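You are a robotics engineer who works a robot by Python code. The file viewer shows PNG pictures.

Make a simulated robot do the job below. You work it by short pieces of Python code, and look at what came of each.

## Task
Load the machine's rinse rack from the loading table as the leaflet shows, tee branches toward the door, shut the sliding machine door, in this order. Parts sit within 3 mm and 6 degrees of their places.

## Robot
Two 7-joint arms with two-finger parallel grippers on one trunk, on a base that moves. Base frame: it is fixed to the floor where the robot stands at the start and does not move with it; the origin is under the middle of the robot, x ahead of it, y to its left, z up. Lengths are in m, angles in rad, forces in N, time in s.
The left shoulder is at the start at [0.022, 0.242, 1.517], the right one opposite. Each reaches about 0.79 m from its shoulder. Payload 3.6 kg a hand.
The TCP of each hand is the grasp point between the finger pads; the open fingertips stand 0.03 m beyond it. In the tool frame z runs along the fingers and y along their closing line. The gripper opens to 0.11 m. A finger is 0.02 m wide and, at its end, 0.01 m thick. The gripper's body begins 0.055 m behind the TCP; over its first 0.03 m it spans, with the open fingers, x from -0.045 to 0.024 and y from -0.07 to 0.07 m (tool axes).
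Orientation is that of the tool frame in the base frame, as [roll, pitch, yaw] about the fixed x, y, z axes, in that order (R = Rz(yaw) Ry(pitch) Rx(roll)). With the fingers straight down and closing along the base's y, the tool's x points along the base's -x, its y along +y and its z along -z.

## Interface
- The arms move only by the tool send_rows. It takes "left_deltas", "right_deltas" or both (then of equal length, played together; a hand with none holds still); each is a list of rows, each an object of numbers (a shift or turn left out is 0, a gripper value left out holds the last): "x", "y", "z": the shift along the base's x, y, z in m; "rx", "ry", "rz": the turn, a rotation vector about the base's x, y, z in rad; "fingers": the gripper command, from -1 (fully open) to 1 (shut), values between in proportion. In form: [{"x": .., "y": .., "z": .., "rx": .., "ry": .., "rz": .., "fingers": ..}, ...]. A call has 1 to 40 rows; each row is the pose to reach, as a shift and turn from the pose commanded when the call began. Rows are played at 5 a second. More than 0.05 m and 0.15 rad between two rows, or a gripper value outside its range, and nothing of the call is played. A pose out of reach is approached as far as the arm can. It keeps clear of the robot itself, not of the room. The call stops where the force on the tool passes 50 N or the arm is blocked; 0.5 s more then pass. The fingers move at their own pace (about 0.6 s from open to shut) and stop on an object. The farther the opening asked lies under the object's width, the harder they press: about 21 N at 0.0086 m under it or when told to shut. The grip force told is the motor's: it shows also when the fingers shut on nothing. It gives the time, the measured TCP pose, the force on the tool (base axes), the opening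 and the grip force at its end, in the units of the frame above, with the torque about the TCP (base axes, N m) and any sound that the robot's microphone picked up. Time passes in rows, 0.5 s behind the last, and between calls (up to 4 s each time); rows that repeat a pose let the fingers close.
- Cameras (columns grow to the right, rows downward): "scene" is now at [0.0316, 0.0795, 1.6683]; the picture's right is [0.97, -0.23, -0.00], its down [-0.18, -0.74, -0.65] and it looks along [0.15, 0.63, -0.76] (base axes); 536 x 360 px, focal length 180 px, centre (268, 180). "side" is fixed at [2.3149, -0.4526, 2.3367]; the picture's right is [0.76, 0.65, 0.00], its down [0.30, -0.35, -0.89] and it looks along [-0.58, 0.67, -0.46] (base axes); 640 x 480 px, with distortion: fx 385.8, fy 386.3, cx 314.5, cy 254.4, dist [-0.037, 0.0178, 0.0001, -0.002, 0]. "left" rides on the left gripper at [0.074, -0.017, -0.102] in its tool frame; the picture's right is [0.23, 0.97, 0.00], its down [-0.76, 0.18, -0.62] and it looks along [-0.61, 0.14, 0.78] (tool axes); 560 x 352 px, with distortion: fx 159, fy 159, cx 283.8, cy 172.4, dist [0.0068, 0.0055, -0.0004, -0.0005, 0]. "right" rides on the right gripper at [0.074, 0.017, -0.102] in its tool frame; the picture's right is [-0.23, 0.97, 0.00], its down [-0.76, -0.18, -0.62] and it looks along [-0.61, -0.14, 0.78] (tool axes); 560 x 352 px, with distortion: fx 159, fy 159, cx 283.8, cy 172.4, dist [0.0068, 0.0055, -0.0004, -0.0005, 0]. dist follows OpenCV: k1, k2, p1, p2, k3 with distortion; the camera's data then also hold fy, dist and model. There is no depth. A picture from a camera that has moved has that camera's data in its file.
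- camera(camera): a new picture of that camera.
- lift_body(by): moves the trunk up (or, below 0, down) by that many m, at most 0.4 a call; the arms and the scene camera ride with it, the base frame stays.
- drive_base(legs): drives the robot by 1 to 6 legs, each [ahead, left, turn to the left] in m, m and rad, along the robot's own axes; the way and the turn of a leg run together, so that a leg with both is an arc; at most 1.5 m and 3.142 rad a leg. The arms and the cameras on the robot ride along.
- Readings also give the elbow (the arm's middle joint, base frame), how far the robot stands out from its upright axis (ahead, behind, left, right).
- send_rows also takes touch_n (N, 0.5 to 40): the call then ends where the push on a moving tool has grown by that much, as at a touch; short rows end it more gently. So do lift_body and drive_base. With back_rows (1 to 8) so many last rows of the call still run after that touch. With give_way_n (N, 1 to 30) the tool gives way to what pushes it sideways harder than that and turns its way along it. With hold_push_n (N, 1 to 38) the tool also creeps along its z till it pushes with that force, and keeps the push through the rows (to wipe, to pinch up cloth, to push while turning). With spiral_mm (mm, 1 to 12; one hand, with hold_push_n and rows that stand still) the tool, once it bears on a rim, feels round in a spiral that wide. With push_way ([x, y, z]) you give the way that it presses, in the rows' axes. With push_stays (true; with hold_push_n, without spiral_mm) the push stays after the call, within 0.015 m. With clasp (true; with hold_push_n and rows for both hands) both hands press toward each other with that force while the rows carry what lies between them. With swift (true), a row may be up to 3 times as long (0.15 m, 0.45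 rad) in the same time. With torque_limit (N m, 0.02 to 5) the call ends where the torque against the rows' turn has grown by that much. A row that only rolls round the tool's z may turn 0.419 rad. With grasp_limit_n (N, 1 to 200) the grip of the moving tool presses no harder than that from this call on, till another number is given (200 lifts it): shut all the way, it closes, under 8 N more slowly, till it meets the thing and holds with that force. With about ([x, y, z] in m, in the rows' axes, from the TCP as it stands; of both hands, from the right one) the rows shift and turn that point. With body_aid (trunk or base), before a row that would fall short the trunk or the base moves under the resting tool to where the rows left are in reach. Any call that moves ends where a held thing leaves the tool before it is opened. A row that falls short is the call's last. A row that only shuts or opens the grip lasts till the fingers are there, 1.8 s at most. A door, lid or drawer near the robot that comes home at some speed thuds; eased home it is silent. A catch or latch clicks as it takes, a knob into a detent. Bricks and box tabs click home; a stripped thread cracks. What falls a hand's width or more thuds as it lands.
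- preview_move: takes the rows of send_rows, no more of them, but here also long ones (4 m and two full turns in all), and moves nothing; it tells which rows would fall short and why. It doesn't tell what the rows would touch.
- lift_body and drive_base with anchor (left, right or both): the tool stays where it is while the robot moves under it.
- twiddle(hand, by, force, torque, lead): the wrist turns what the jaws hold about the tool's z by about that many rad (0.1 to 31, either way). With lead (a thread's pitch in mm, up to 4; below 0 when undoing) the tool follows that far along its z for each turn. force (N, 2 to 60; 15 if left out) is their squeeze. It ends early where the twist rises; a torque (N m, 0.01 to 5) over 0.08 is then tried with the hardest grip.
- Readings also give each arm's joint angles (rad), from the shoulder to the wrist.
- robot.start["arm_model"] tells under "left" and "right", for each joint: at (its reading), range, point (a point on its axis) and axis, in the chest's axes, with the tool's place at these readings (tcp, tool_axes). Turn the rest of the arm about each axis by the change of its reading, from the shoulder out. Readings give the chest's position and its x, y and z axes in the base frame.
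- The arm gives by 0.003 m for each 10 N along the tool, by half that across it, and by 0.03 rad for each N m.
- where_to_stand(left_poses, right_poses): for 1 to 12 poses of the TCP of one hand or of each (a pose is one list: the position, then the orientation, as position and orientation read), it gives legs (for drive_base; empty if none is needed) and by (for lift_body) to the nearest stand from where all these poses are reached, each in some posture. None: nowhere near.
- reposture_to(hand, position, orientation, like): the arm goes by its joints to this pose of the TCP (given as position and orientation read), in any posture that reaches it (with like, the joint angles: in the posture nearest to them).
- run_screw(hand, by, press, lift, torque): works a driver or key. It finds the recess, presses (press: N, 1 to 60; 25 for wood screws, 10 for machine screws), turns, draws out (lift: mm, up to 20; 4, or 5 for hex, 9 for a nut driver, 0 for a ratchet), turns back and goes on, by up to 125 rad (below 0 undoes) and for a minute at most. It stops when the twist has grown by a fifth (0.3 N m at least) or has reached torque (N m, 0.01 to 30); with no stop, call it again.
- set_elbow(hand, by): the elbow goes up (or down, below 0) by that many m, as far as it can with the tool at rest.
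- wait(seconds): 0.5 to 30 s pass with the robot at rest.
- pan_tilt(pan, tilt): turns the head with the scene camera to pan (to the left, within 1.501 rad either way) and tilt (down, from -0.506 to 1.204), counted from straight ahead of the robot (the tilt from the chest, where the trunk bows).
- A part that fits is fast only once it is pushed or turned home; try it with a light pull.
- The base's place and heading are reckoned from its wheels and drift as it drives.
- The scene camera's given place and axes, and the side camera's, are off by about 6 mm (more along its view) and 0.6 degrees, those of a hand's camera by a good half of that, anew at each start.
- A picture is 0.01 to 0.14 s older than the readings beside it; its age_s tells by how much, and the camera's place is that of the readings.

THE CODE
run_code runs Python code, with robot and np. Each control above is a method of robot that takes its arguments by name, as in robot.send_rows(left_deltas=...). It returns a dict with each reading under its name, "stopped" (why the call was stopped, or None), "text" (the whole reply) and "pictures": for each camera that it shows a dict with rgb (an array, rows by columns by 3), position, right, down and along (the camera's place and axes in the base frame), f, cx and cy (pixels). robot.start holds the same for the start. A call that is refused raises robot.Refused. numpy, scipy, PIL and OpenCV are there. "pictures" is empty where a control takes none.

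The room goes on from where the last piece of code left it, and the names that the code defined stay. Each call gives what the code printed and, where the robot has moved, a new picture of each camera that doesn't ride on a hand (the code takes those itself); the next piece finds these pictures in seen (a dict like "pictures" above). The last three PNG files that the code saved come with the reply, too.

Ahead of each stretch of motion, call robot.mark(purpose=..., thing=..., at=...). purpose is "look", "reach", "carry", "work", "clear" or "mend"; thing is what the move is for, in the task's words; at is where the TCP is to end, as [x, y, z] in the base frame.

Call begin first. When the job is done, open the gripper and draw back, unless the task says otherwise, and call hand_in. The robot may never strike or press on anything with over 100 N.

Request:
begin()

```text
The code runs in /workdir/runs/start0.
clock: 0.0
left_position: [0.1944, 0.2097, 1.685]
left_orientation: [-3.139, -0.001, -3.141]
left_ft_force: [0.4, 0.2, -0.5]
left_moment: [-0.01, -0.01, 0.0]
left_opening: 0.1103
left_grip_force: 0.1
left_joint angles: [2.594, 0.815, -1.44, 1.901, -1.751, 2.794, -2.958]
left_elbow: [0.1436, 0.4502, 1.7198]
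right_position: [0.28, 0.0537, 1.6456]
right_orientation: [-3.141, -0.002, 3.141]
right_ft_force: [0.3, -0.1, -0.3]
right_moment: [0.01, -0.02, 0.02]
right_opening: 0.1099
right_grip_force: 0.0
right_joint angles: [2.429, 0.024, -1.529, 1.361, -1.518, 2.217, -2.482]
right_elbow: [0.226, -0.2224, 1.751]
trunk travel left (down, up): [-0.63, 0.133]
robot x, y, heading: [0.0021, -0.0033, 0.002]
stands out: [0.338, 0.27, 0.516, 0.298]
chest position: [0.0019, 0.0004, 1.5205]
chest axes: [[1.0, 0.0, -0.0045], [0.0, 1.0, -0.0001], [0.0045, 0.0001, 1.0]]
head pan, tilt: [1.333, 0.859]
at 0 s; pictures: scene, side
```

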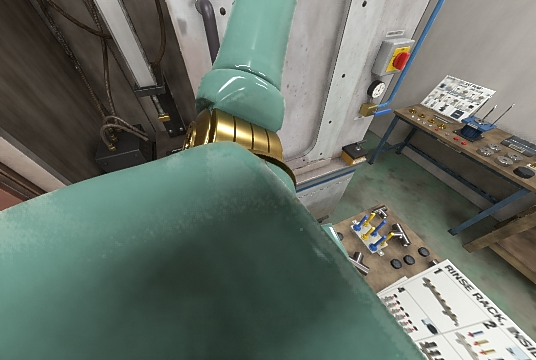

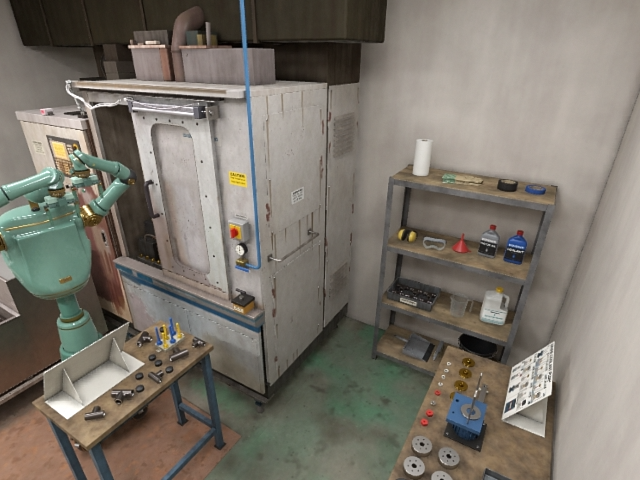

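```python
from PIL import Image
import cv2, json
print(robot.start.keys())
print(robot.start['text'])
print(json.dumps(robot.start['arm_model'], default=str)[:3000])
def save(p,name,scale=1,crop=None):
    im=p['rgb'] if isinstance(p,dict) else p
    if crop: im=im[crop[1]:crop[3],crop[0]:crop[2]]
    im=cv2.resize(np.ascontiguousarray(im),None,fx=scale,fy=scale,interpolation=cv2.INTER_CUBIC)
    Image.fromarray(im).save(name)
for k,v in robot.start['pictures'].items():
    print(k,{a:b for a,b in v.items() if a!='rgb'})
L=robot.camera(camera='left'); R=robot.camera(camera='right')
print(L['text'])
save(L['pictures']['left'],'l.png',2); save(R['pictures']['right'],'r.png',2)
save(robot.start['pictures']['side'],'s.png',4,(0,260,260,480))
```

```text
dict_keys(['stopped', 'text', 'clock', 'left_position', 'left_orientation', 'left_ft_force', 'left_moment', 'left_opening', 'left_grip_force', 'left_joint angles', 'left_elbow', 'right_position', 'right_orientation', 'right_ft_force', 'right_moment', 'right_opening', 'right_grip_force', 'right_joint angles', 'right_elbow', 'trunk travel left (down, up)', 'robot x, y, heading', 'stands out', 'chest position', 'chest axes', 'head pan, tilt', 'pictures', 'arm_model'])
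clock: 0.0
left_position: [0.1944, 0.2097, 1.685]
left_orientation: [-3.139, -0.001, -3.141]
left_ft_force: [0.4, 0.2, -0.5]
left_moment: [-0.01, -0.01, 0.0]
left_opening: 0.1103
left_grip_force: 0.1
left_joint angles: [2.594, 0.815, -1.44, 1.901, -1.751, 2.794, -2.958]
left_elbow: [0.1436, 0.4502, 1.7198]
right_position: [0.28, 0.0537, 1.6456]
right_orientation: [-3.141, -0.002, 3.141]
right_ft_force: [0.3, -0.1, -0.3]
right_moment: [0.01, -0.02, 0.02]
right_opening: 0.1099
right_grip_force: 0.0
right_joint angles: [2.429, 0.024, -1.529, 1.361, -1.518, 2.217, -2.482]
right_elbow: [0.226, -0.2224, 1.751]
trunk travel left (down, up): [-0.63, 0.133]
robot x, y, heading: [0.0021, -0.0033, 0.002]
stands out: [0.338, 0.27, 0.516, 0.298]
chest position: [0.0019, 0.0004, 1.5205]
chest axes: [[1.0, 0.0, -0.0045], [0.0, 1.0, -0.0001], [0.0045, 0.0001, 1.0]]
head pan, tilt: [1.333, 0.859]
{"left": {"at": [2.59321, 0.81577, -1.44025, 1.90136, -1.75039, 2.79497, -2.95816], "range": [[-1.15192, 2.96706], [-0.40143, 2.56563], [-2.56563, 2.56563], [0.03491, 2.51327], [-2.86234, 2.86234], [-2.86234, 2.86234], [-3.00197, 3.00197]], "point": [[0.0196, 0.1735, -0.0027], [0.0196, 0.2415, -0.0027], [0.053, 0.3096, 0.052], [0.1388, 0.4489, 0.1997], [0.1636, 0.3815, 0.2645], [0.19, 0.2094, 0.354], [0.1902, 0.2093, 0.299]], "axis": [[0.0, -1.0, -0.0001], [-0.8535, -0.0001, 0.5211], [-0.3571, -0.7282, -0.585], [0.8956, -0.0891, -0.4358], [-0.135, 0.8791, -0.4572], [0.1551, 0.8524, 0.4993], [-0.004, 0.0018, 1.0]], "slides": [false, false, false, false, false, false, false], "tcp": [0.1908, 0.209, 0.164], "tool_axes": [[-1.0, -0.0009, -0.004], [-0.0009, 1.0, -0.0018], [0.004, -0.0018, -1.0]]}, "right": {"at": [2.42915, 0.02461, -1.52908, 1.36153, -1.51896, 2.21674, -2.48151], "range": [[-1.15192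, 2.96706], [-0.40143, 2.56563], [-2.56563, 2.56563], [0.03491, 2.51327], [-2.86234, 2.86234], [-2.86234, 2.86234], [-3.00197, 3.00197]], "point": [[0.0196, -0.1739, -0.0028], [0.0196, -0.2419, -0.0028], [0.0808, -0.2442, 0.068], [0.223, -0.2205, 0.2346], [0.2528, -0.1377, 0.2746], [0.2765, 0.0526, 0.3142], [0.2766, 0.0527, 0.2592]], "axis": [[0.0, -1.0, -0.0001], [0.7569, 0.0001, -0.6535], [0.6533, -0.0247, 0.7567], [-0.7569, -0.0417, 0.6522], [0.1206, 0.9719, 0.2022], [-0.529, 0.6846, -0.5015], [0.0032, 0.0006, -1.0]], "slides": [false, false, false, false, false, false, false], "tcp": [0.2771, 0.0527, 0.1242], "tool_axes": [[-1.0, 0.0005, -0.0032], [0.0005, 1.0, 0.0006], [0.0032, 0.0006, -1.0]]}}
scene {'position': array([0.0316, 0.0795, 1.6683]), 'right': array([ 9.721e-01, -2.344e-01, -2.000e-04]), 'down': array([-0.1777, -0.7364, -0.6528]), 'along': array([ 0.1529,  0.6347, -0.7575]), 'f': 179.6, 'cx': 268.0, 'cy': 180.0, 'age_s': 0.036}
right {'position': array([0.2076, 0.0695, 1.7459]), 'right': array([2.275e-01, 9.738e-01, 7.000e-04]), 'down': array([ 0.7621, -0.1785,  0.6224]), 'along': array([ 0.6062, -0.141 , -0.7828]), 'f': 159.0, 'cx': 283.8, 'cy': 172.4, 'fy': 159.0, 'dist': array([ 0.0068,  0.0055, -0.0004, -0.0005,  0.    ]), 'model': 'radial', 'age_s': 0.031}
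left {'position': array([0.1192, 0.1933, 1.7874]), 'right': array([-0.2279,  0.9736, -0.0017]), 'down': array([0.7618, 0.1794, 0.6225]), 'along': array([ 0.6064,  0.1406, -0.7826]), 'f': 159.0, 'cx': 283.8, 'cy': 172.4, 'fy': 159.0, 'dist': array([ 0.0068,  0.0055, -0.0004, -0.0005,  0.    ]), 'model': 'radial', 'age_s': 0.034}
side {'position': array([ 2.3149, -0.4526,  2.3367]), 'right': array([0.7559, 0.6547, 0.    ]), 'down': array([ 0.3042, -0.3512, -0.8855]), 'along': array([-0.5797,  0.6694, -0.4646]), 'f': 385.8, 'cx': 314.5, 'cy': 254.4, 'fy': 386.3, 'dist': array([-0.037 ,  0.0178,  0.0001, -0.002 ,  0.    ]), 'model': 'radial', 'age_s': 0.041}
taken
at 0 s; pictures: l.png, r.png, s.png
```

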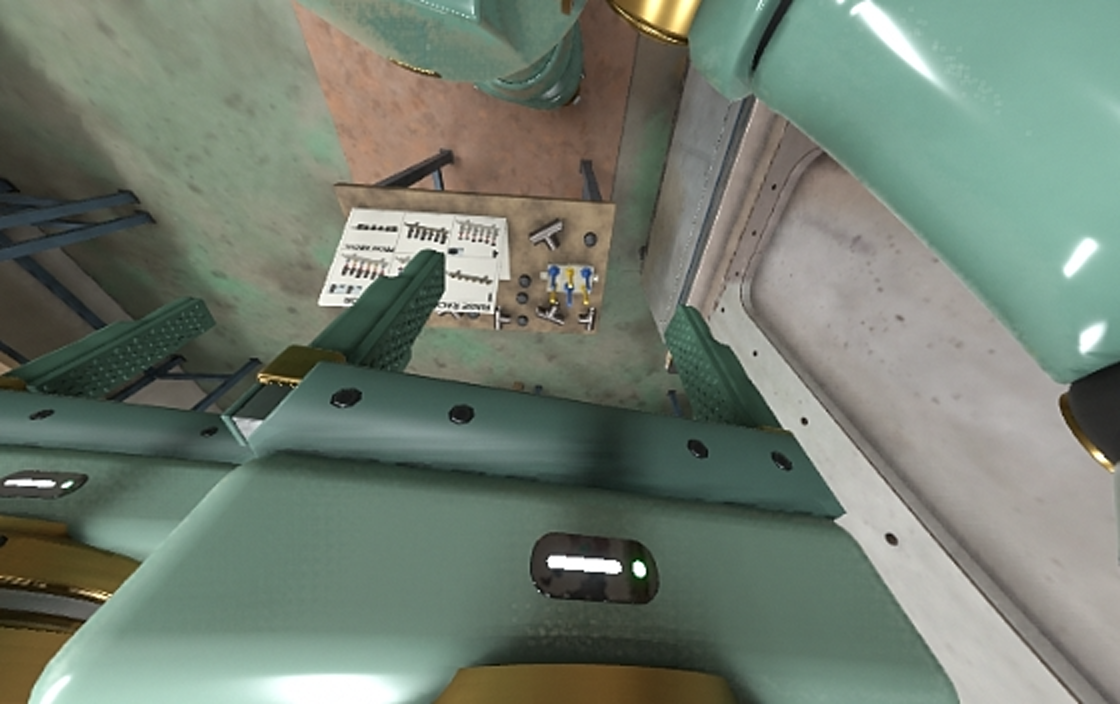

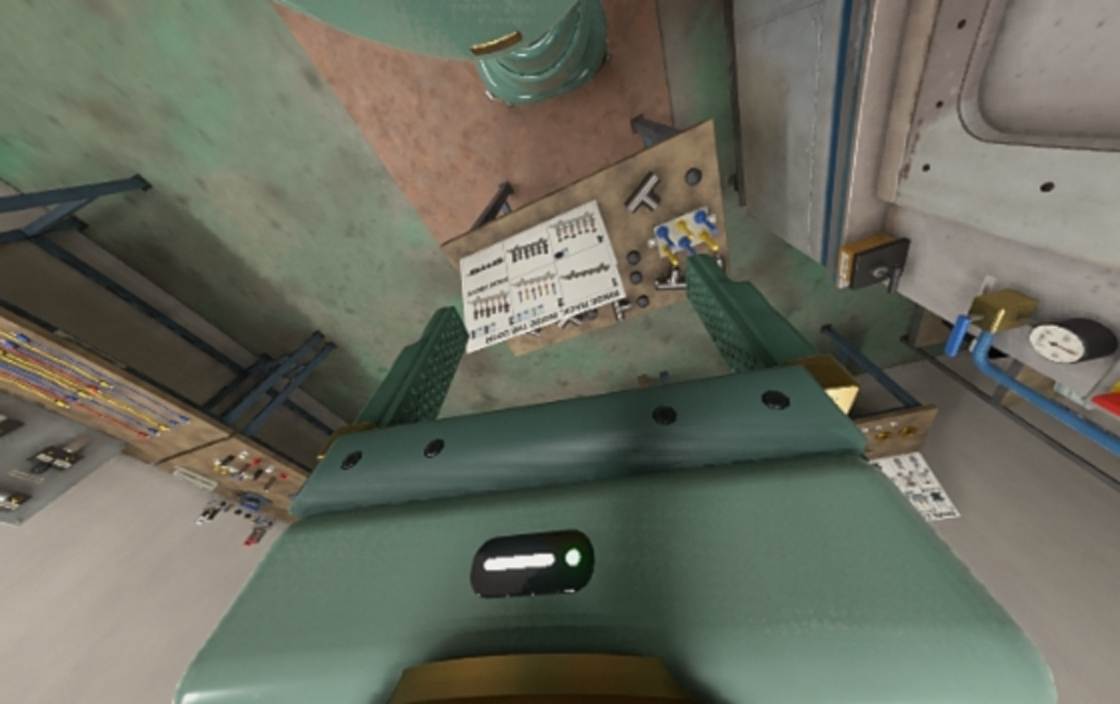

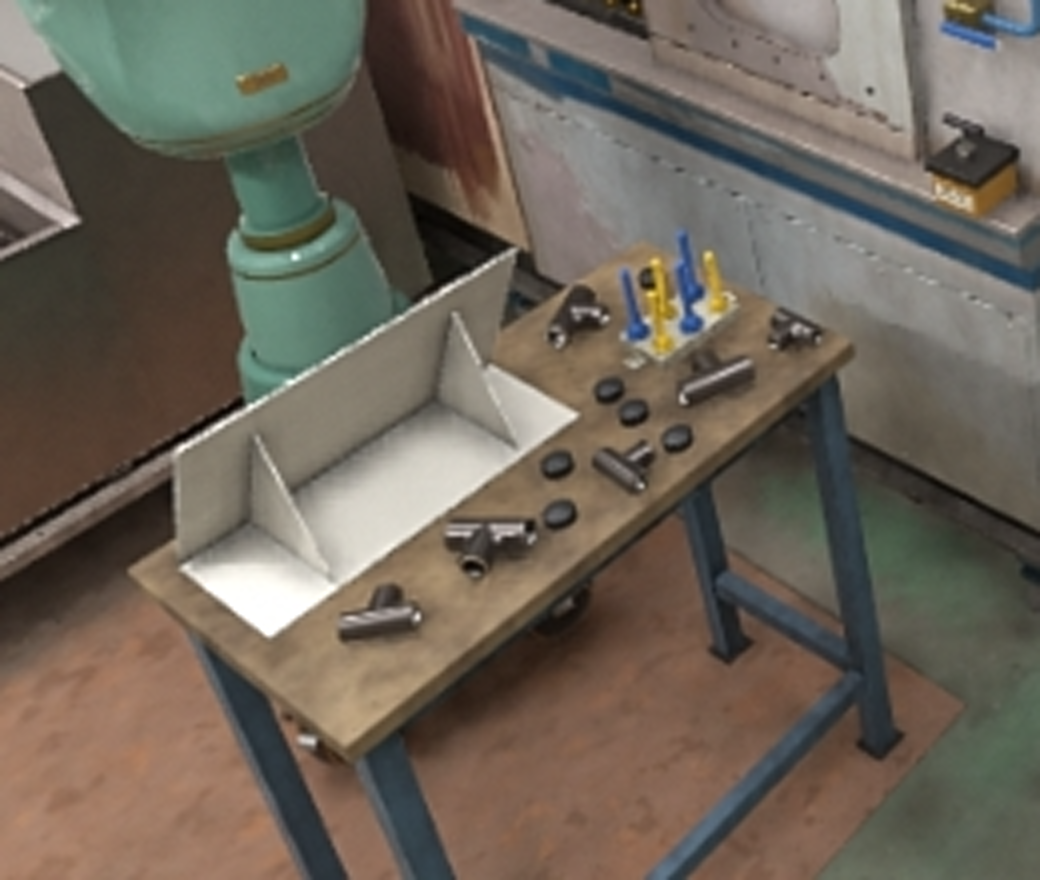

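```python
robot.mark(purpose="look", thing="leaflet", at=[0.28,0.0537,1.6456])
r=robot.pan_tilt(pan=0.0,tilt=0.95)
print(r['text'])
p=robot.camera(camera='scene')['pictures']['scene']
print({a:b for a,b in p.items() if a!='rgb'})
save(p,'a.png',3)
```

```text
clock: 1.9
left_position: [0.1939, 0.2092, 1.6869]
left_orientation: [-3.139, -0.002, -3.141]
left_ft_force: [0.2, -0.3, 0.3]
left_moment: [0.01, 0.0, -0.01]
left_opening: 0.1103
left_grip_force: 0.0
left_joint angles: [2.599, 0.813, -1.443, 1.895, -1.751, 2.8, -2.964]
left_elbow: [0.1427, 0.4494, 1.7202]
right_position: [0.2791, 0.0518, 1.6462]
right_orientation: [-3.141, -0.002, 3.141]
right_ft_force: [0.0, 0.7, 0.0]
right_moment: [-0.02, 0.02, -0.01]
right_opening: 0.1099
right_grip_force: 0.1
right_joint angles: [2.433, 0.024, -1.531, 1.358, -1.518, 2.222, -2.487]
right_elbow: [0.2235, -0.2194, 1.7524]
trunk travel left (down, up): [-0.63, 0.133]
robot x, y, heading: [0.0021, -0.0033, 0.002]
stands out: [0.338, 0.27, 0.516, 0.298]
chest position: [0.0019, 0.0005, 1.5205]
chest axes: [[1.0, 0.0, -0.0045], [0.0, 1.0, -0.0002], [0.0045, 0.0002, 1.0]]
head pan, tilt: [0.0, 0.949]
{'position': array([8.8600e-02, 3.0000e-04, 1.6612e+00]), 'right': array([ 7.e-04, -1.e+00,  2.e-04]), 'down': array([-8.128e-01, -7.000e-04, -5.825e-01]), 'along': array([ 5.825e-01,  3.000e-04, -8.128e-01]), 'f': 179.6, 'cx': 268.0, 'cy': 180.0, 'age_s': 0.024}
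at 2 s; pictures: scene, side, a.png
```

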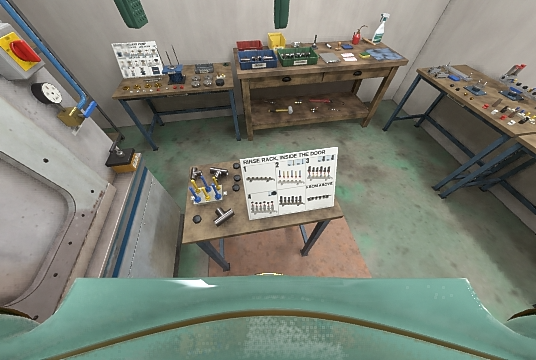

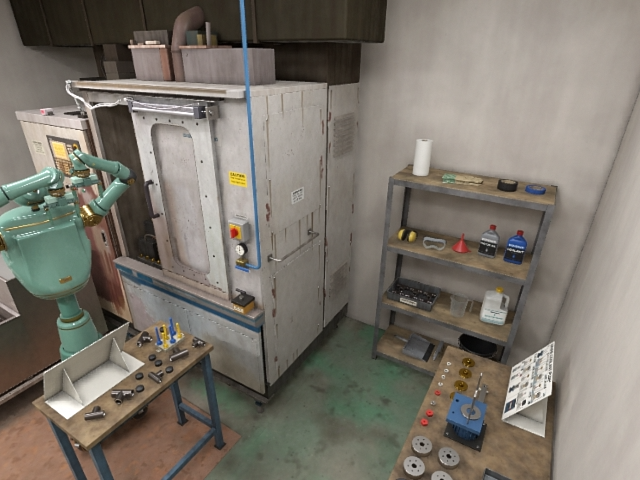

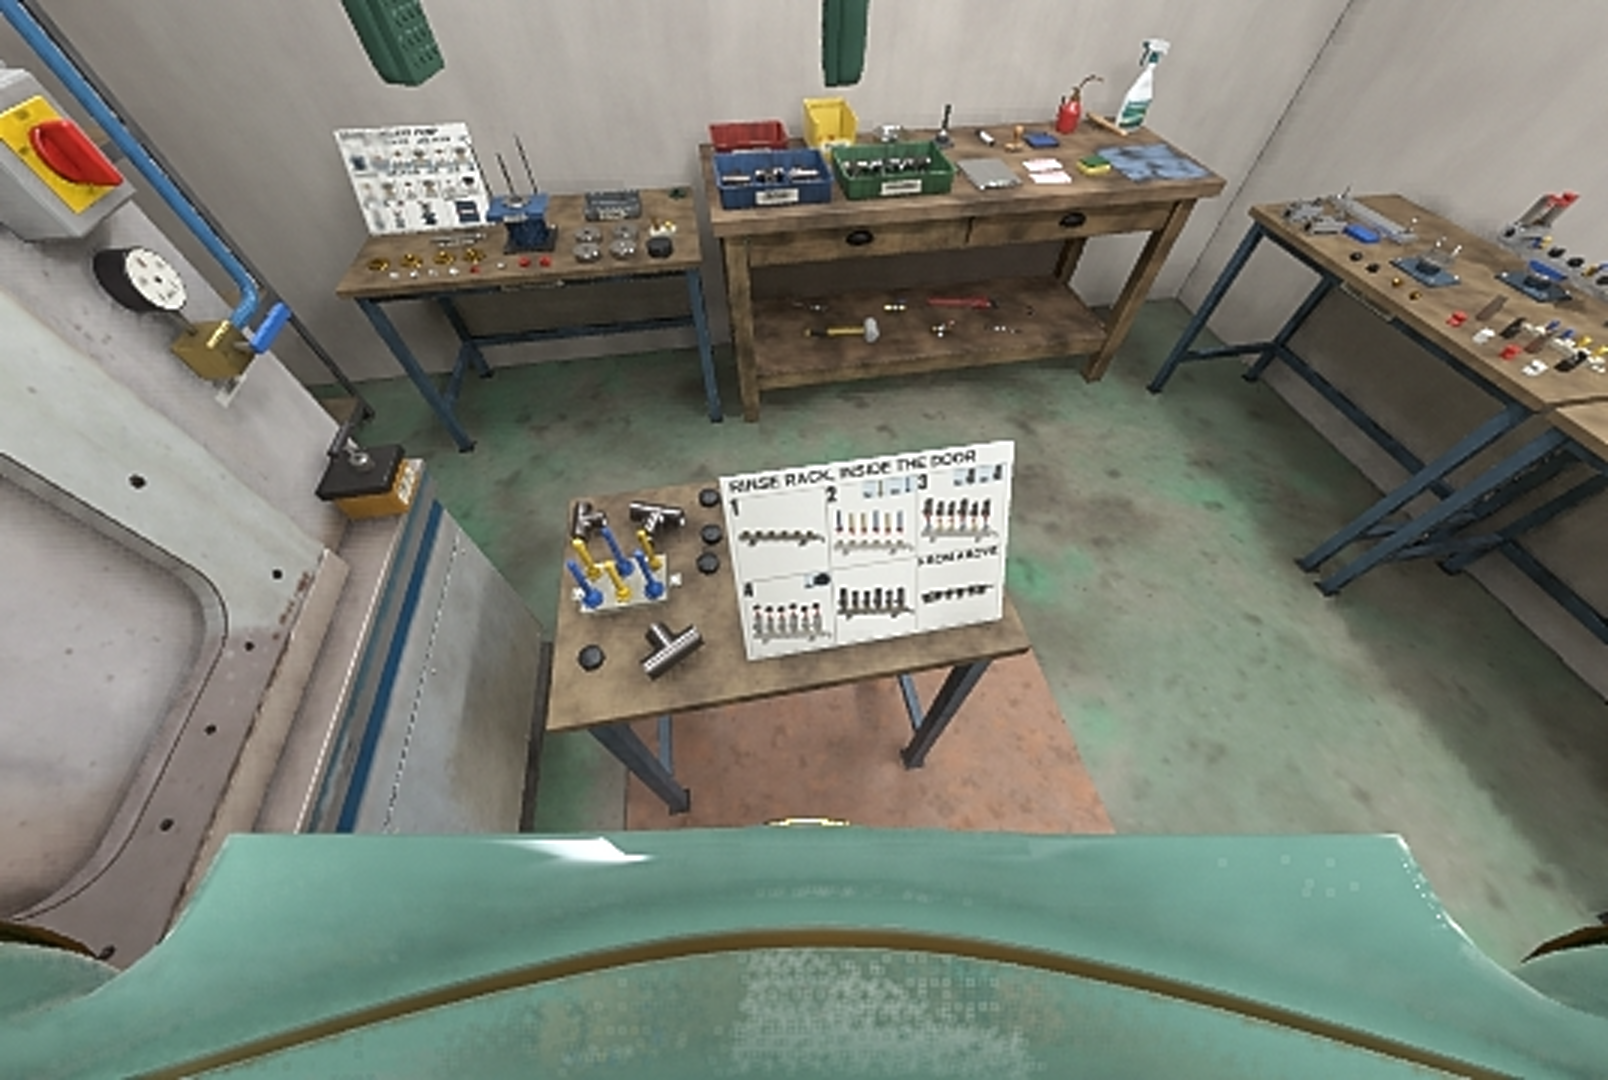

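```python
from scipy.spatial.transform import Rotation as Rot
np.set_printoptions(precision=4,suppress=True,linewidth=160)
def K(p): return np.array([[p['f'],0,p['cx']],[0,p.get('fy',p['f']),p['cy']],[0,0,1.]])
def Rc(p): return np.array([p['right'],p['down'],p['along']],float)
def ray(p,u,v):
    if 'dist' in p and p['dist'] is not None:
        x,y=cv2.undistortPoints(np.array([[[u,v]]],float),K(p),np.array(p['dist'],float))[0,0]
    else: x,y=(u-p['cx'])/p['f'],(v-p['cy'])/p['f']
    d=Rc(p).T@np.array([x,y,1.]); return np.array(p['position'],float),d/np.linalg.norm(d)
def onz(p,u,v,z):
    o,d=ray(p,u,v); return o+d*(z-o[2])/d[2]
def proj(p,X):
    X=np.atleast_2d(np.array(X,float)); c=(X-np.array(p['position']))@Rc(p).T
    dist=np.array(p['dist'],float) if 'dist' in p and p['dist'] is not None else np.zeros(5)
    return cv2.projectPoints(c.reshape(-1,1,3),np.zeros(3),np.zeros(3),K(p),dist)[0].reshape(-1,2)
def tri(*obs):
    A=np.zeros((3,3));b=np.zeros(3);rs=[]
    for p,u,v in obs:
        o,d=ray(p,u,v);M=np.eye(3)-np.outer(d,d);A+=M;b+=M@o;rs.append((o,M))
    X=np.linalg.solve(A,b)
    return X,[round(float(np.linalg.norm(M@(X-o))),4) for o,M in rs]
S0=robot.start['pictures']['side']; C0=robot.start['pictures']['scene']; C1=p; L0=L['pictures']['left']; R0=R['pictures']['right']
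# table corners
print('near-left',tri((C1,548/3,728/3),(S0,640/4,260+243/4),(R0,713/2,120/2),(L0,615/2,204/2)))
print('near-right',tri((C1,1030/3,648/3),(S0,130/4,260+570/4),(R0,441/2,243/2),(L0,335/2,184/2)))
print('far-left',tri((C1,570/3,500/3),(S0,853/4,260+345/4),(L0,601/2,332/2)))
print('leaflet TL',tri((C1,720/3,477/3),(S0,516/4,260+250/4),(R0,626/2,297/2)))
print('leaflet TR',tri((C1,1014/3,441/3),(S0,175/4,260+452/4),(R0,470/2,353/2)))
save(C0,'a.png',3); save(S0,'b.png',4,(0,60,280,330))
save(C1,'c.png',8,(175,135,350,245))
```

```text
near-left (array([0.3281, 0.3755, 0.8604]), [0.004, 0.0018, 0.0074, 0.0025])
near-right (array([ 0.4518, -0.3613,  0.8584]), [0.0008, 0.0034, 0.0057, 0.0017])
far-left (array([0.7617, 0.4606, 0.8502]), [0.0044, 0.0035, 0.0065])
leaflet TL (array([0.5806, 0.1138, 1.1259]), [0.0038, 0.001, 0.0041])
leaflet TR (array([ 0.6496, -0.2936,  1.1273]), [0.0055, 0.0041, 0.008])
at 2 s; pictures: a.png, b.png, c.png
```

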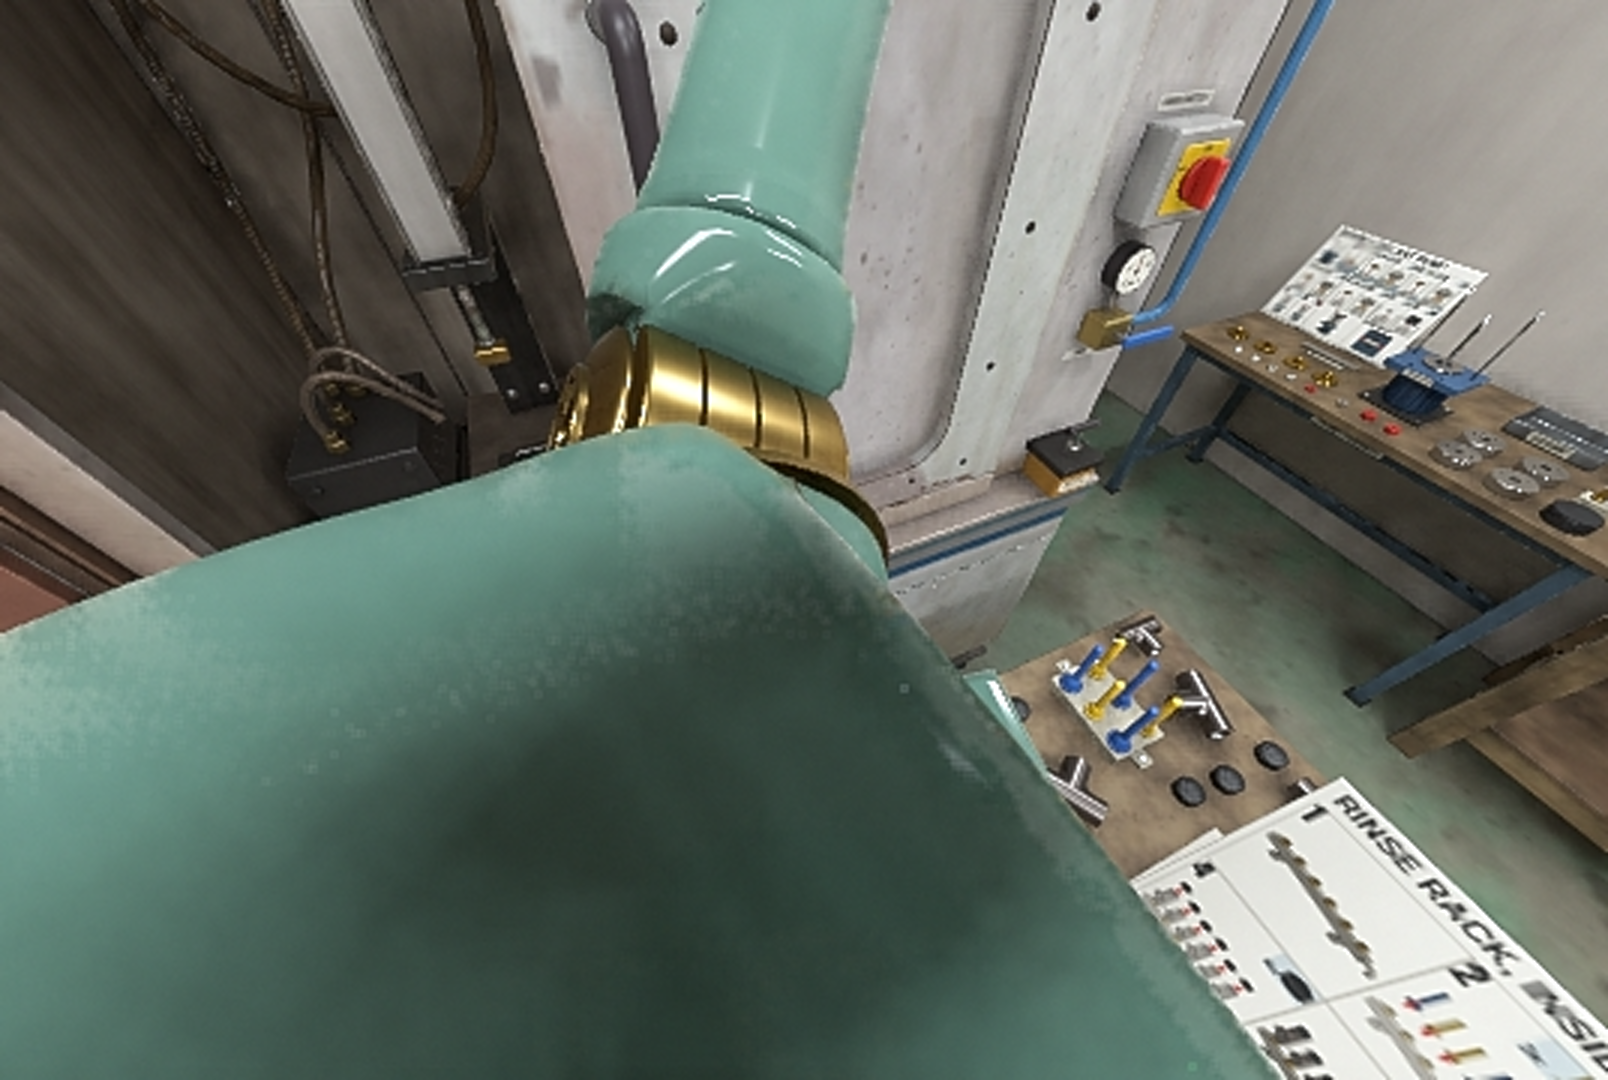

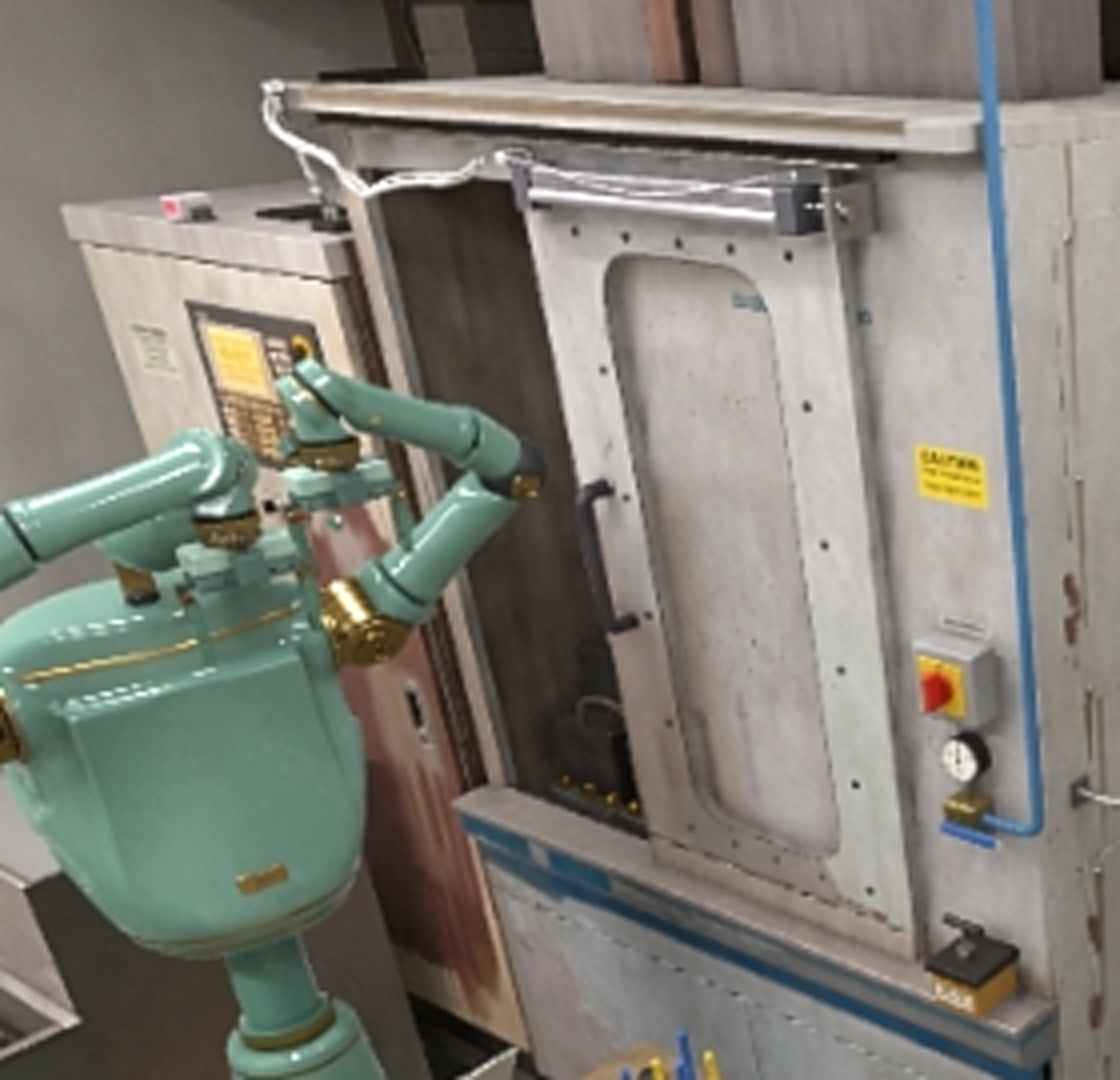

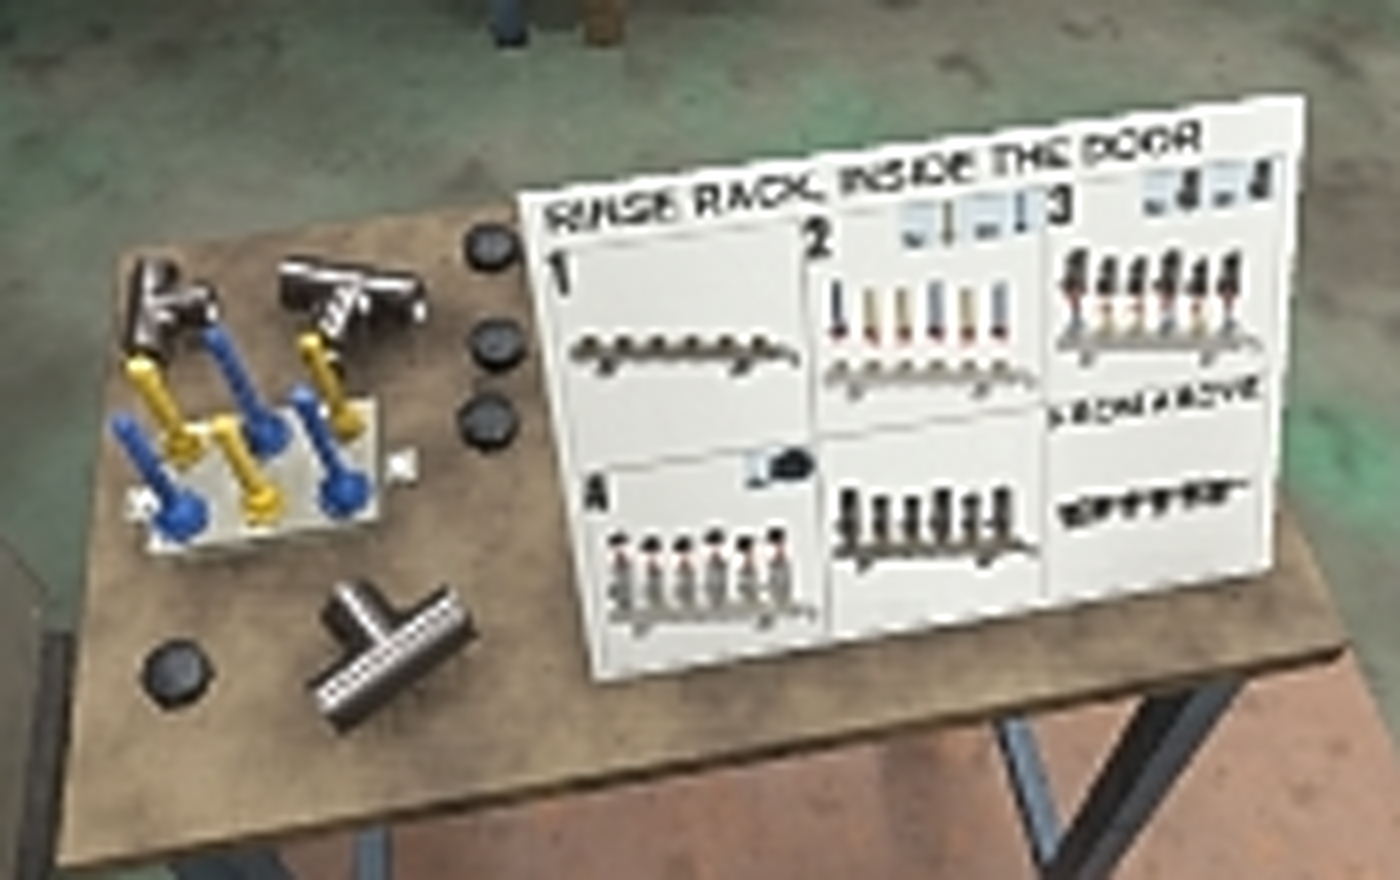

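```python
def s(u,v): return (S0,u/4,60+v/4)
print('red switch',tri((C0,1205/3,180/3),(C1,75/3,155/3),s(935,690)))
print('gauge',tri((C0,1135/3,268/3),(C1,155/3,283/3),s(960,757),(R0,1058/2,342/2)))
print('sill right front corner',tri((C0,1098/3,480/3),(C1,422/3,462/3),s(1022,1042)))
print('door lower right',tri((C0,990/3,478/3),(C1,330/3,552/3),s(915,935)))
print('door screw',tri((C0,990/3,366/3),(C1,137/3,481/3),s(856,785)))
print('door screw',tri((C0,1030/3,227/3),s(841,670)))
print('door screw',tri((C0,1093/3,12/3),s(825,546)))
print('door screw',tri((C0,962/3,462/3),(C1,277/3,574/3),s(870,890)))
print('handle top',tri((C0,605/3,15/3),s(603,487)))
print('screw by handle top',tri((C0,668/3,34/3),s(626,498)))
save(S0,'b.png',12,(105,220,185,290))
save(C0,'a.png',8,(70,60,210,190))
```

```text
red switch (array([0.7061, 0.7232, 1.4514]), [0.0015, 0.0029, 0.0026])
gauge (array([0.6985, 0.7598, 1.3296]), [0.0032, 0.0052, 0.0039, 0.0045])
sill right front corner (array([0.8161, 0.7358, 0.9029]), [0.0013, 0.002, 0.0032])
door lower right (array([0.5574, 0.7389, 0.9709]), [0.0057, 0.0038, 0.0072])
door screw (array([0.478 , 0.7242, 1.2242]), [0.0021, 0.0023, 0.0019])
door screw (array([0.4765, 0.7265, 1.4159]), [0.0014, 0.0014])
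door screw (array([0.4776, 0.7273, 1.6079]), [0.0017, 0.0017])
door screw (array([0.4775, 0.7233, 1.0348]), [0.0024, 0.0027, 0.0022])
handle top (array([0.0181, 0.6406, 1.6232]), [0.0023, 0.0023])
screw by handle top (array([0.0617, 0.6528, 1.611 ]), [0.0026, 0.0026])
at 2 s; pictures: b.png, a.png
```

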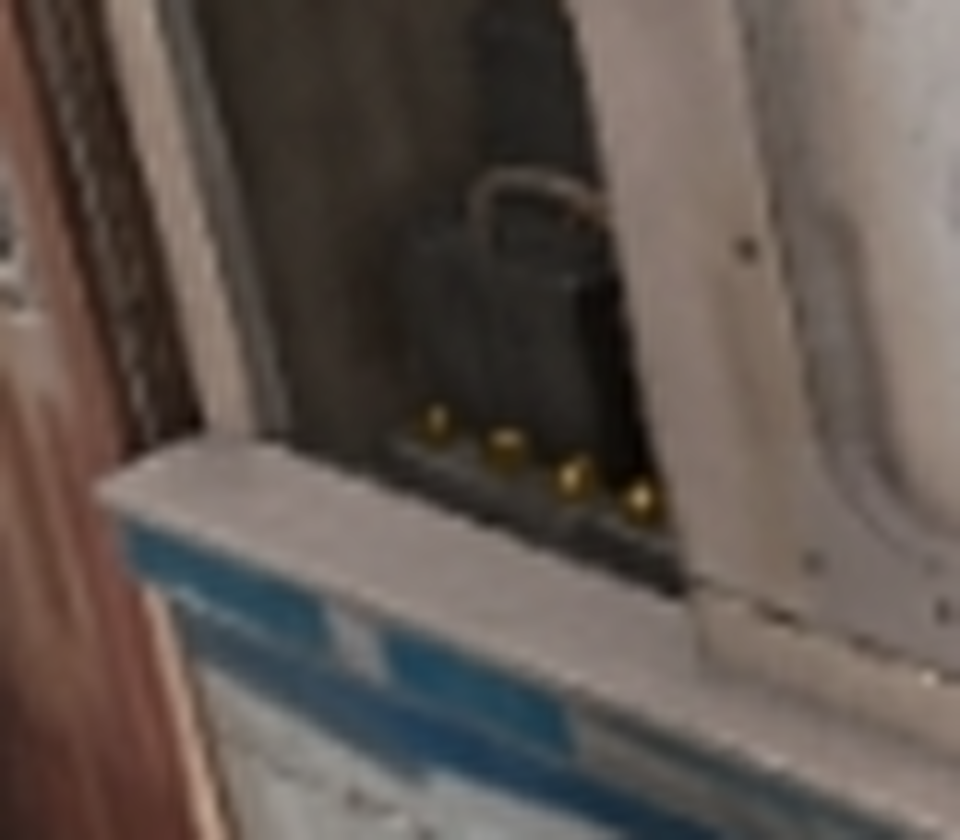

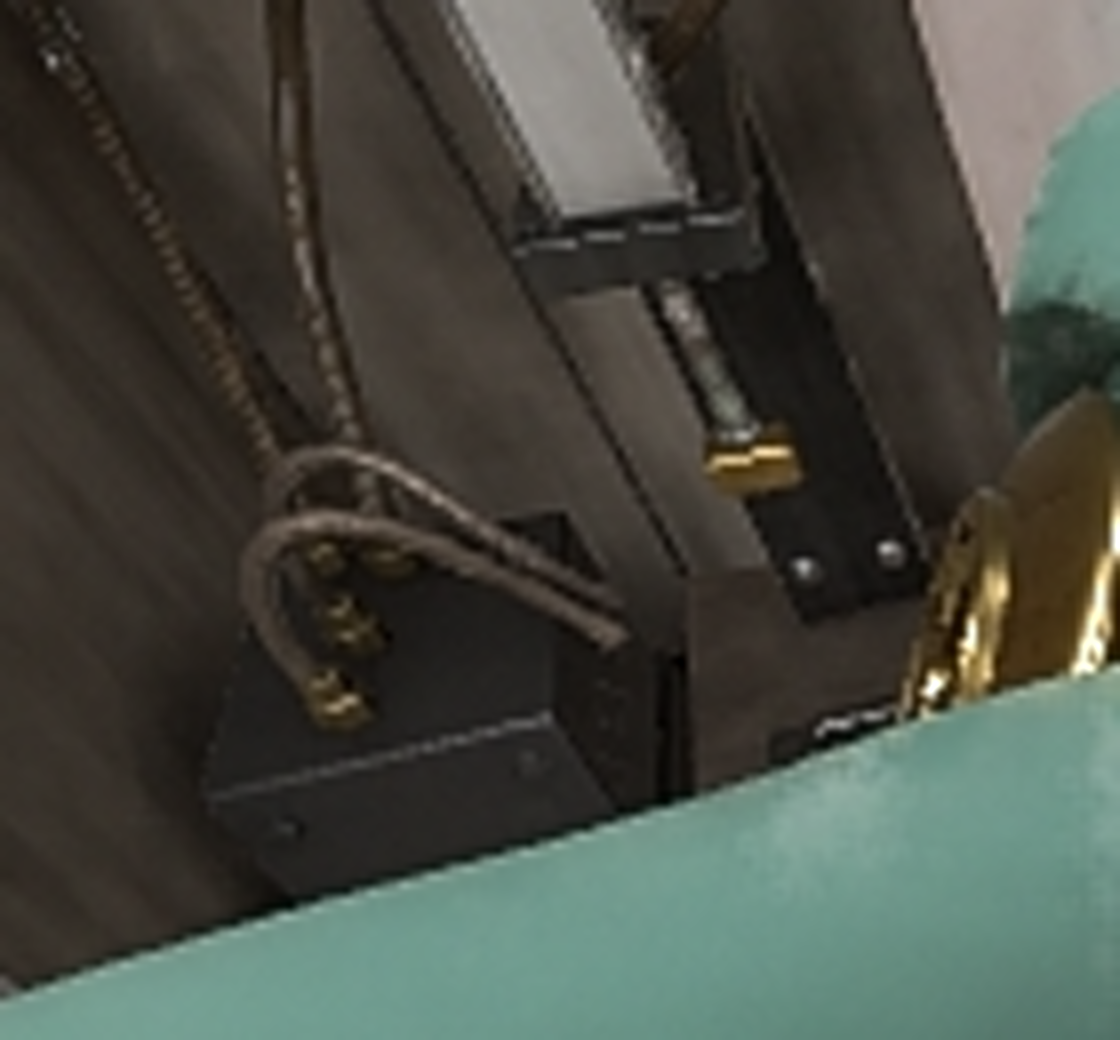

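```python
TH=0.170
RM=Rot.from_euler('z',TH).as_matrix()
def toM(X): return np.array(X)@RM
def frM(X): return np.array(X)@RM.T
def s2(u,v): return (S0,105+u/12,220+v/12)
print('sill left front',toM(onz(*s2(97,487),0.903)),'post base',toM(onz(*s2(205,437),0.903)),toM(onz(*s2(255,440),0.903)),toM(onz(*s2(290,447),0.903)))
print('door left bottom',toM(onz(*s2(700,660),0.903)))
for z in (0.9,0.93,0.96):
    print(z,[toM(onz(*s2(*q),z)) for q in [(437,420),(505,445),(573,478),(642,502)]])
def s3(u,v): return (S0,u/4,260+v/4)
def c3(u,v): return (C1,175+u/8,135+v/8)
print('tees')
for q in [(575,315),(795,330),(715,380),(622,470),(490,533),(380,620)]: print(toM(onz(*s3(*q),0.87)))
print('caps')
for q in [(650,278),(608,388),(633,411),(677,436),(556,463),(560,514)]: print(toM(onz(*s3(*q),0.87)))
print('pegtops')
for a,b in [((122,425),(683,232)),((140,370),(710,253)),((213,337),(682,267)),((225,428),(657,260)),((302,397),(626,270)),((310,345),(651,292))]:
    X,e=tri(c3(*a),s3(*b)); print(toM(X),e)
AM=robot.start['arm_model']
def fk(hand,q,full=False):
    m=AM[hand];T=np.eye(4);pts=[];axs=[];Ts=[]
    for i in range(7):
        a=np.array(m['axis'][i]);a=a/np.linalg.norm(a);pp=np.array(m['point'][i])
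        pts.append(T[:3,:3]@pp+T[:3,3]);axs.append(T[:3,:3]@a)
        Ri=Rot.from_rotvec(a*(q[i]-m['at'][i])).as_matrix();Ti=np.eye(4);Ti[:3,:3]=Ri;Ti[:3,3]=pp-Ri@pp
        T=T@Ti;Ts.append(T)
    P=T[:3,:3]@np.array(m['tcp'])+T[:3,3];Rr=T[:3,:3]@Rot.from_matrix(np.array(m['tool_axes']).T).as_matrix()
    return (P,Rr,np.array(pts),np.array(axs)) if full else (P,Rr)
for h in ('left','right'):
    P,Rr,pts,axs=fk(h,np.zeros(7),True);print(h,P,'\n',Rr,'\n',np.hstack([pts,axs]))
rr=robot.preview_move(left_deltas=[{'x':0.2,'z':-0.4}]);print(rr)
print(robot.where_to_stand(left_poses=[[0.6,0.35,0.93,np.pi,0,np.pi]],right_poses=[[0.6,0.3,0.93,np.pi,0,np.pi]]))
```

```text
sill left front [-0.5004  0.5988  0.903 ] post base [-0.5017  0.6789  0.903 ] [-0.4693  0.6936  0.903 ] [-0.4405  0.6995  0.903 ]
door left bottom [0.0164 0.6554 0.903 ]
0.9 [array([-0.3949,  0.7784,  0.9   ]), array([-0.3256,  0.7788,  0.9   ]), array([-0.2485,  0.772 ,  0.9   ]), array([-0.1829,  0.7737,  0.9   ])]
0.93 [array([-0.3406,  0.7446,  0.93  ]), array([-0.2727,  0.7451,  0.93  ]), array([-0.1973,  0.7384,  0.93  ]), array([-0.133 ,  0.7401,  0.93  ])]
0.96 [array([-0.2863,  0.7109,  0.96  ]), array([-0.2199,  0.7113,  0.96  ]), array([-0.1461,  0.7048,  0.96  ]), array([-0.0832,  0.7064,  0.96  ])]
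tees
[0.456  0.1421 0.87  ]
[0.7531 0.2858 0.87  ]
[0.7359 0.1543 0.87  ]
[ 0.7639 -0.0233  0.87  ]
[ 0.7116 -0.177   0.87  ]
[ 0.7178 -0.3239  0.87  ]
caps
[0.4805 0.2562 0.87  ]
[0.6234 0.0668 0.87  ]
[0.6888 0.0552 0.87  ]
[0.776  0.0546 0.87  ]
[ 0.6814 -0.0599  0.87  ]
[ 0.7588 -0.1125  0.87  ]
pegtops
[0.5784 0.2572 0.9893] [0.0038, 0.0038]
[0.6294 0.2575 0.9718] [0.0044, 0.0044]
[0.6345 0.2087 0.9849] [0.0012, 0.0012]
[0.5787 0.2063 0.9729] [0.0045, 0.0045]
[0.5797 0.1574 0.99  ] [0.003, 0.003]
[0.6286 0.1565 0.9735] [0.0024, 0.0024]
left [ 0.0197  0.2415 -0.7927] 
 [[-1.      0.0001  0.0001]
 [ 0.0001  1.      0.0002]
 [-0.0001  0.0002 -1.    ]] 
 [[ 0.0196  0.1735 -0.0027  0.     -1.     -0.0001]
 [ 0.0196  0.2415 -0.0027  1.     -0.      0.0002]
 [ 0.0196  0.2415 -0.0962 -0.0002 -0.0001  1.    ]
 [ 0.0488  0.2415 -0.3147 -0.0001 -1.     -0.0001]
 [ 0.0196  0.2415 -0.4069 -0.0001 -0.0001  1.    ]
 [ 0.0196  0.2415 -0.6027 -0.0001 -0.866   0.5   ]
 [ 0.0196  0.2415 -0.6577 -0.0001 -0.0002  1.    ]]
right [ 0.0198 -0.242  -0.7928] 
 [[-1.     -0.0002  0.0003]
 [-0.0002  1.      0.    ]
 [-0.0003  0.     -1.    ]] 
 [[ 0.0196 -0.1739 -0.0028  0.     -1.     -0.0001]
 [ 0.0196 -0.2419 -0.0028 -1.      0.     -0.0002]
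 [ 0.0196 -0.2419 -0.0964  0.0002  0.0001 -1.    ]
 [ 0.0488 -0.2419 -0.3148  0.0001 -1.     -0.0002]
 [ 0.0196 -0.242  -0.407   0.0002  0.0001 -1.    ]
 [ 0.0197 -0.2419 -0.6028  0.0003 -0.8659 -0.5002]
 [ 0.0197 -0.242  -0.6578  0.0003  0.     -1.    ]]
{'stopped': None, 'text': 'every row is in reach', 'every row is in reach': '', 'pictures': {}}
{'stopped': None, 'text': 'legs: [[0.15, 0.15, 0.0], [0.0, 0.0, 0.262]]\nby: -0.4', 'legs': [[0.15, 0.15, 0.0], [0.0, 0.0, 0.262]], 'by': -0.4, 'pictures': {}}
at 2 s; pictures: scene, side
```

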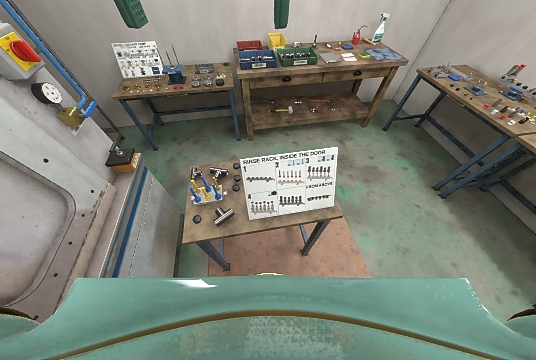

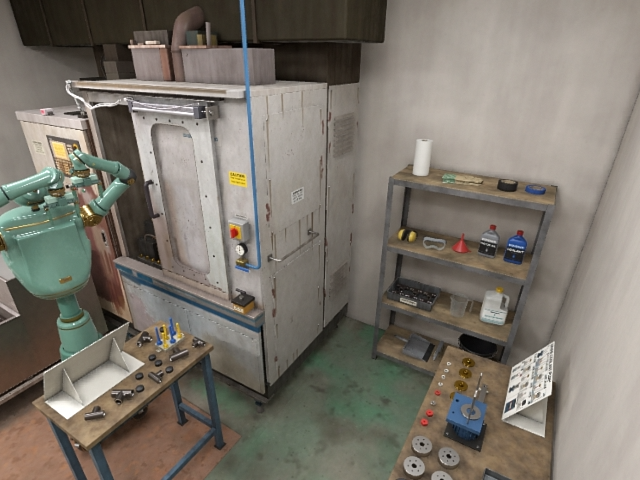

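```python
save(S0,'b.png',4,(0,130,260,480))
print('tank floor corner',toM(onz(*s3(432,285),0.0)), 'tank floor edge',toM(onz(*s3(0,590),0.0)),toM(onz(*s3(240,415),0.0)))
print('table legs',toM(onz(*s3(728,660),0.0)),toM(onz(*s3(880,745),0.0)), toM(onz(C1,682/3,805/3,0)),toM(onz(C1,912/3,762/3,0)))
print('machine bottom',toM(onz(*s3(1030,575),0.0)),toM(onz(*s3(520,275),0.0)))
def c1(u,v): return (C1,u/3,v/3)
print('chest badge',tri(s3(262,78),c1(805,822),(R0,497/2,43/2),(L0,416/2,68/2)))
```

```text
tank floor corner [-0.9648  0.6151  0.    ] tank floor edge [-0.8359 -0.3524  0.    ] [-0.9171  0.1355  0.    ]
table legs [0.4452 0.2555 0.    ] [0.7935 0.2715 0.    ] [0.4172 0.2758 0.    ] [ 0.4192 -0.3925  0.    ]
machine bottom [0.7849 0.684  0.    ] [-0.8183  0.749   0.    ]
chest badge (array([0.1462, 0.0017, 1.2572]), [0.0017, 0.0023, 0.0049, 0.0036])
at 2 s; pictures: b.png
```

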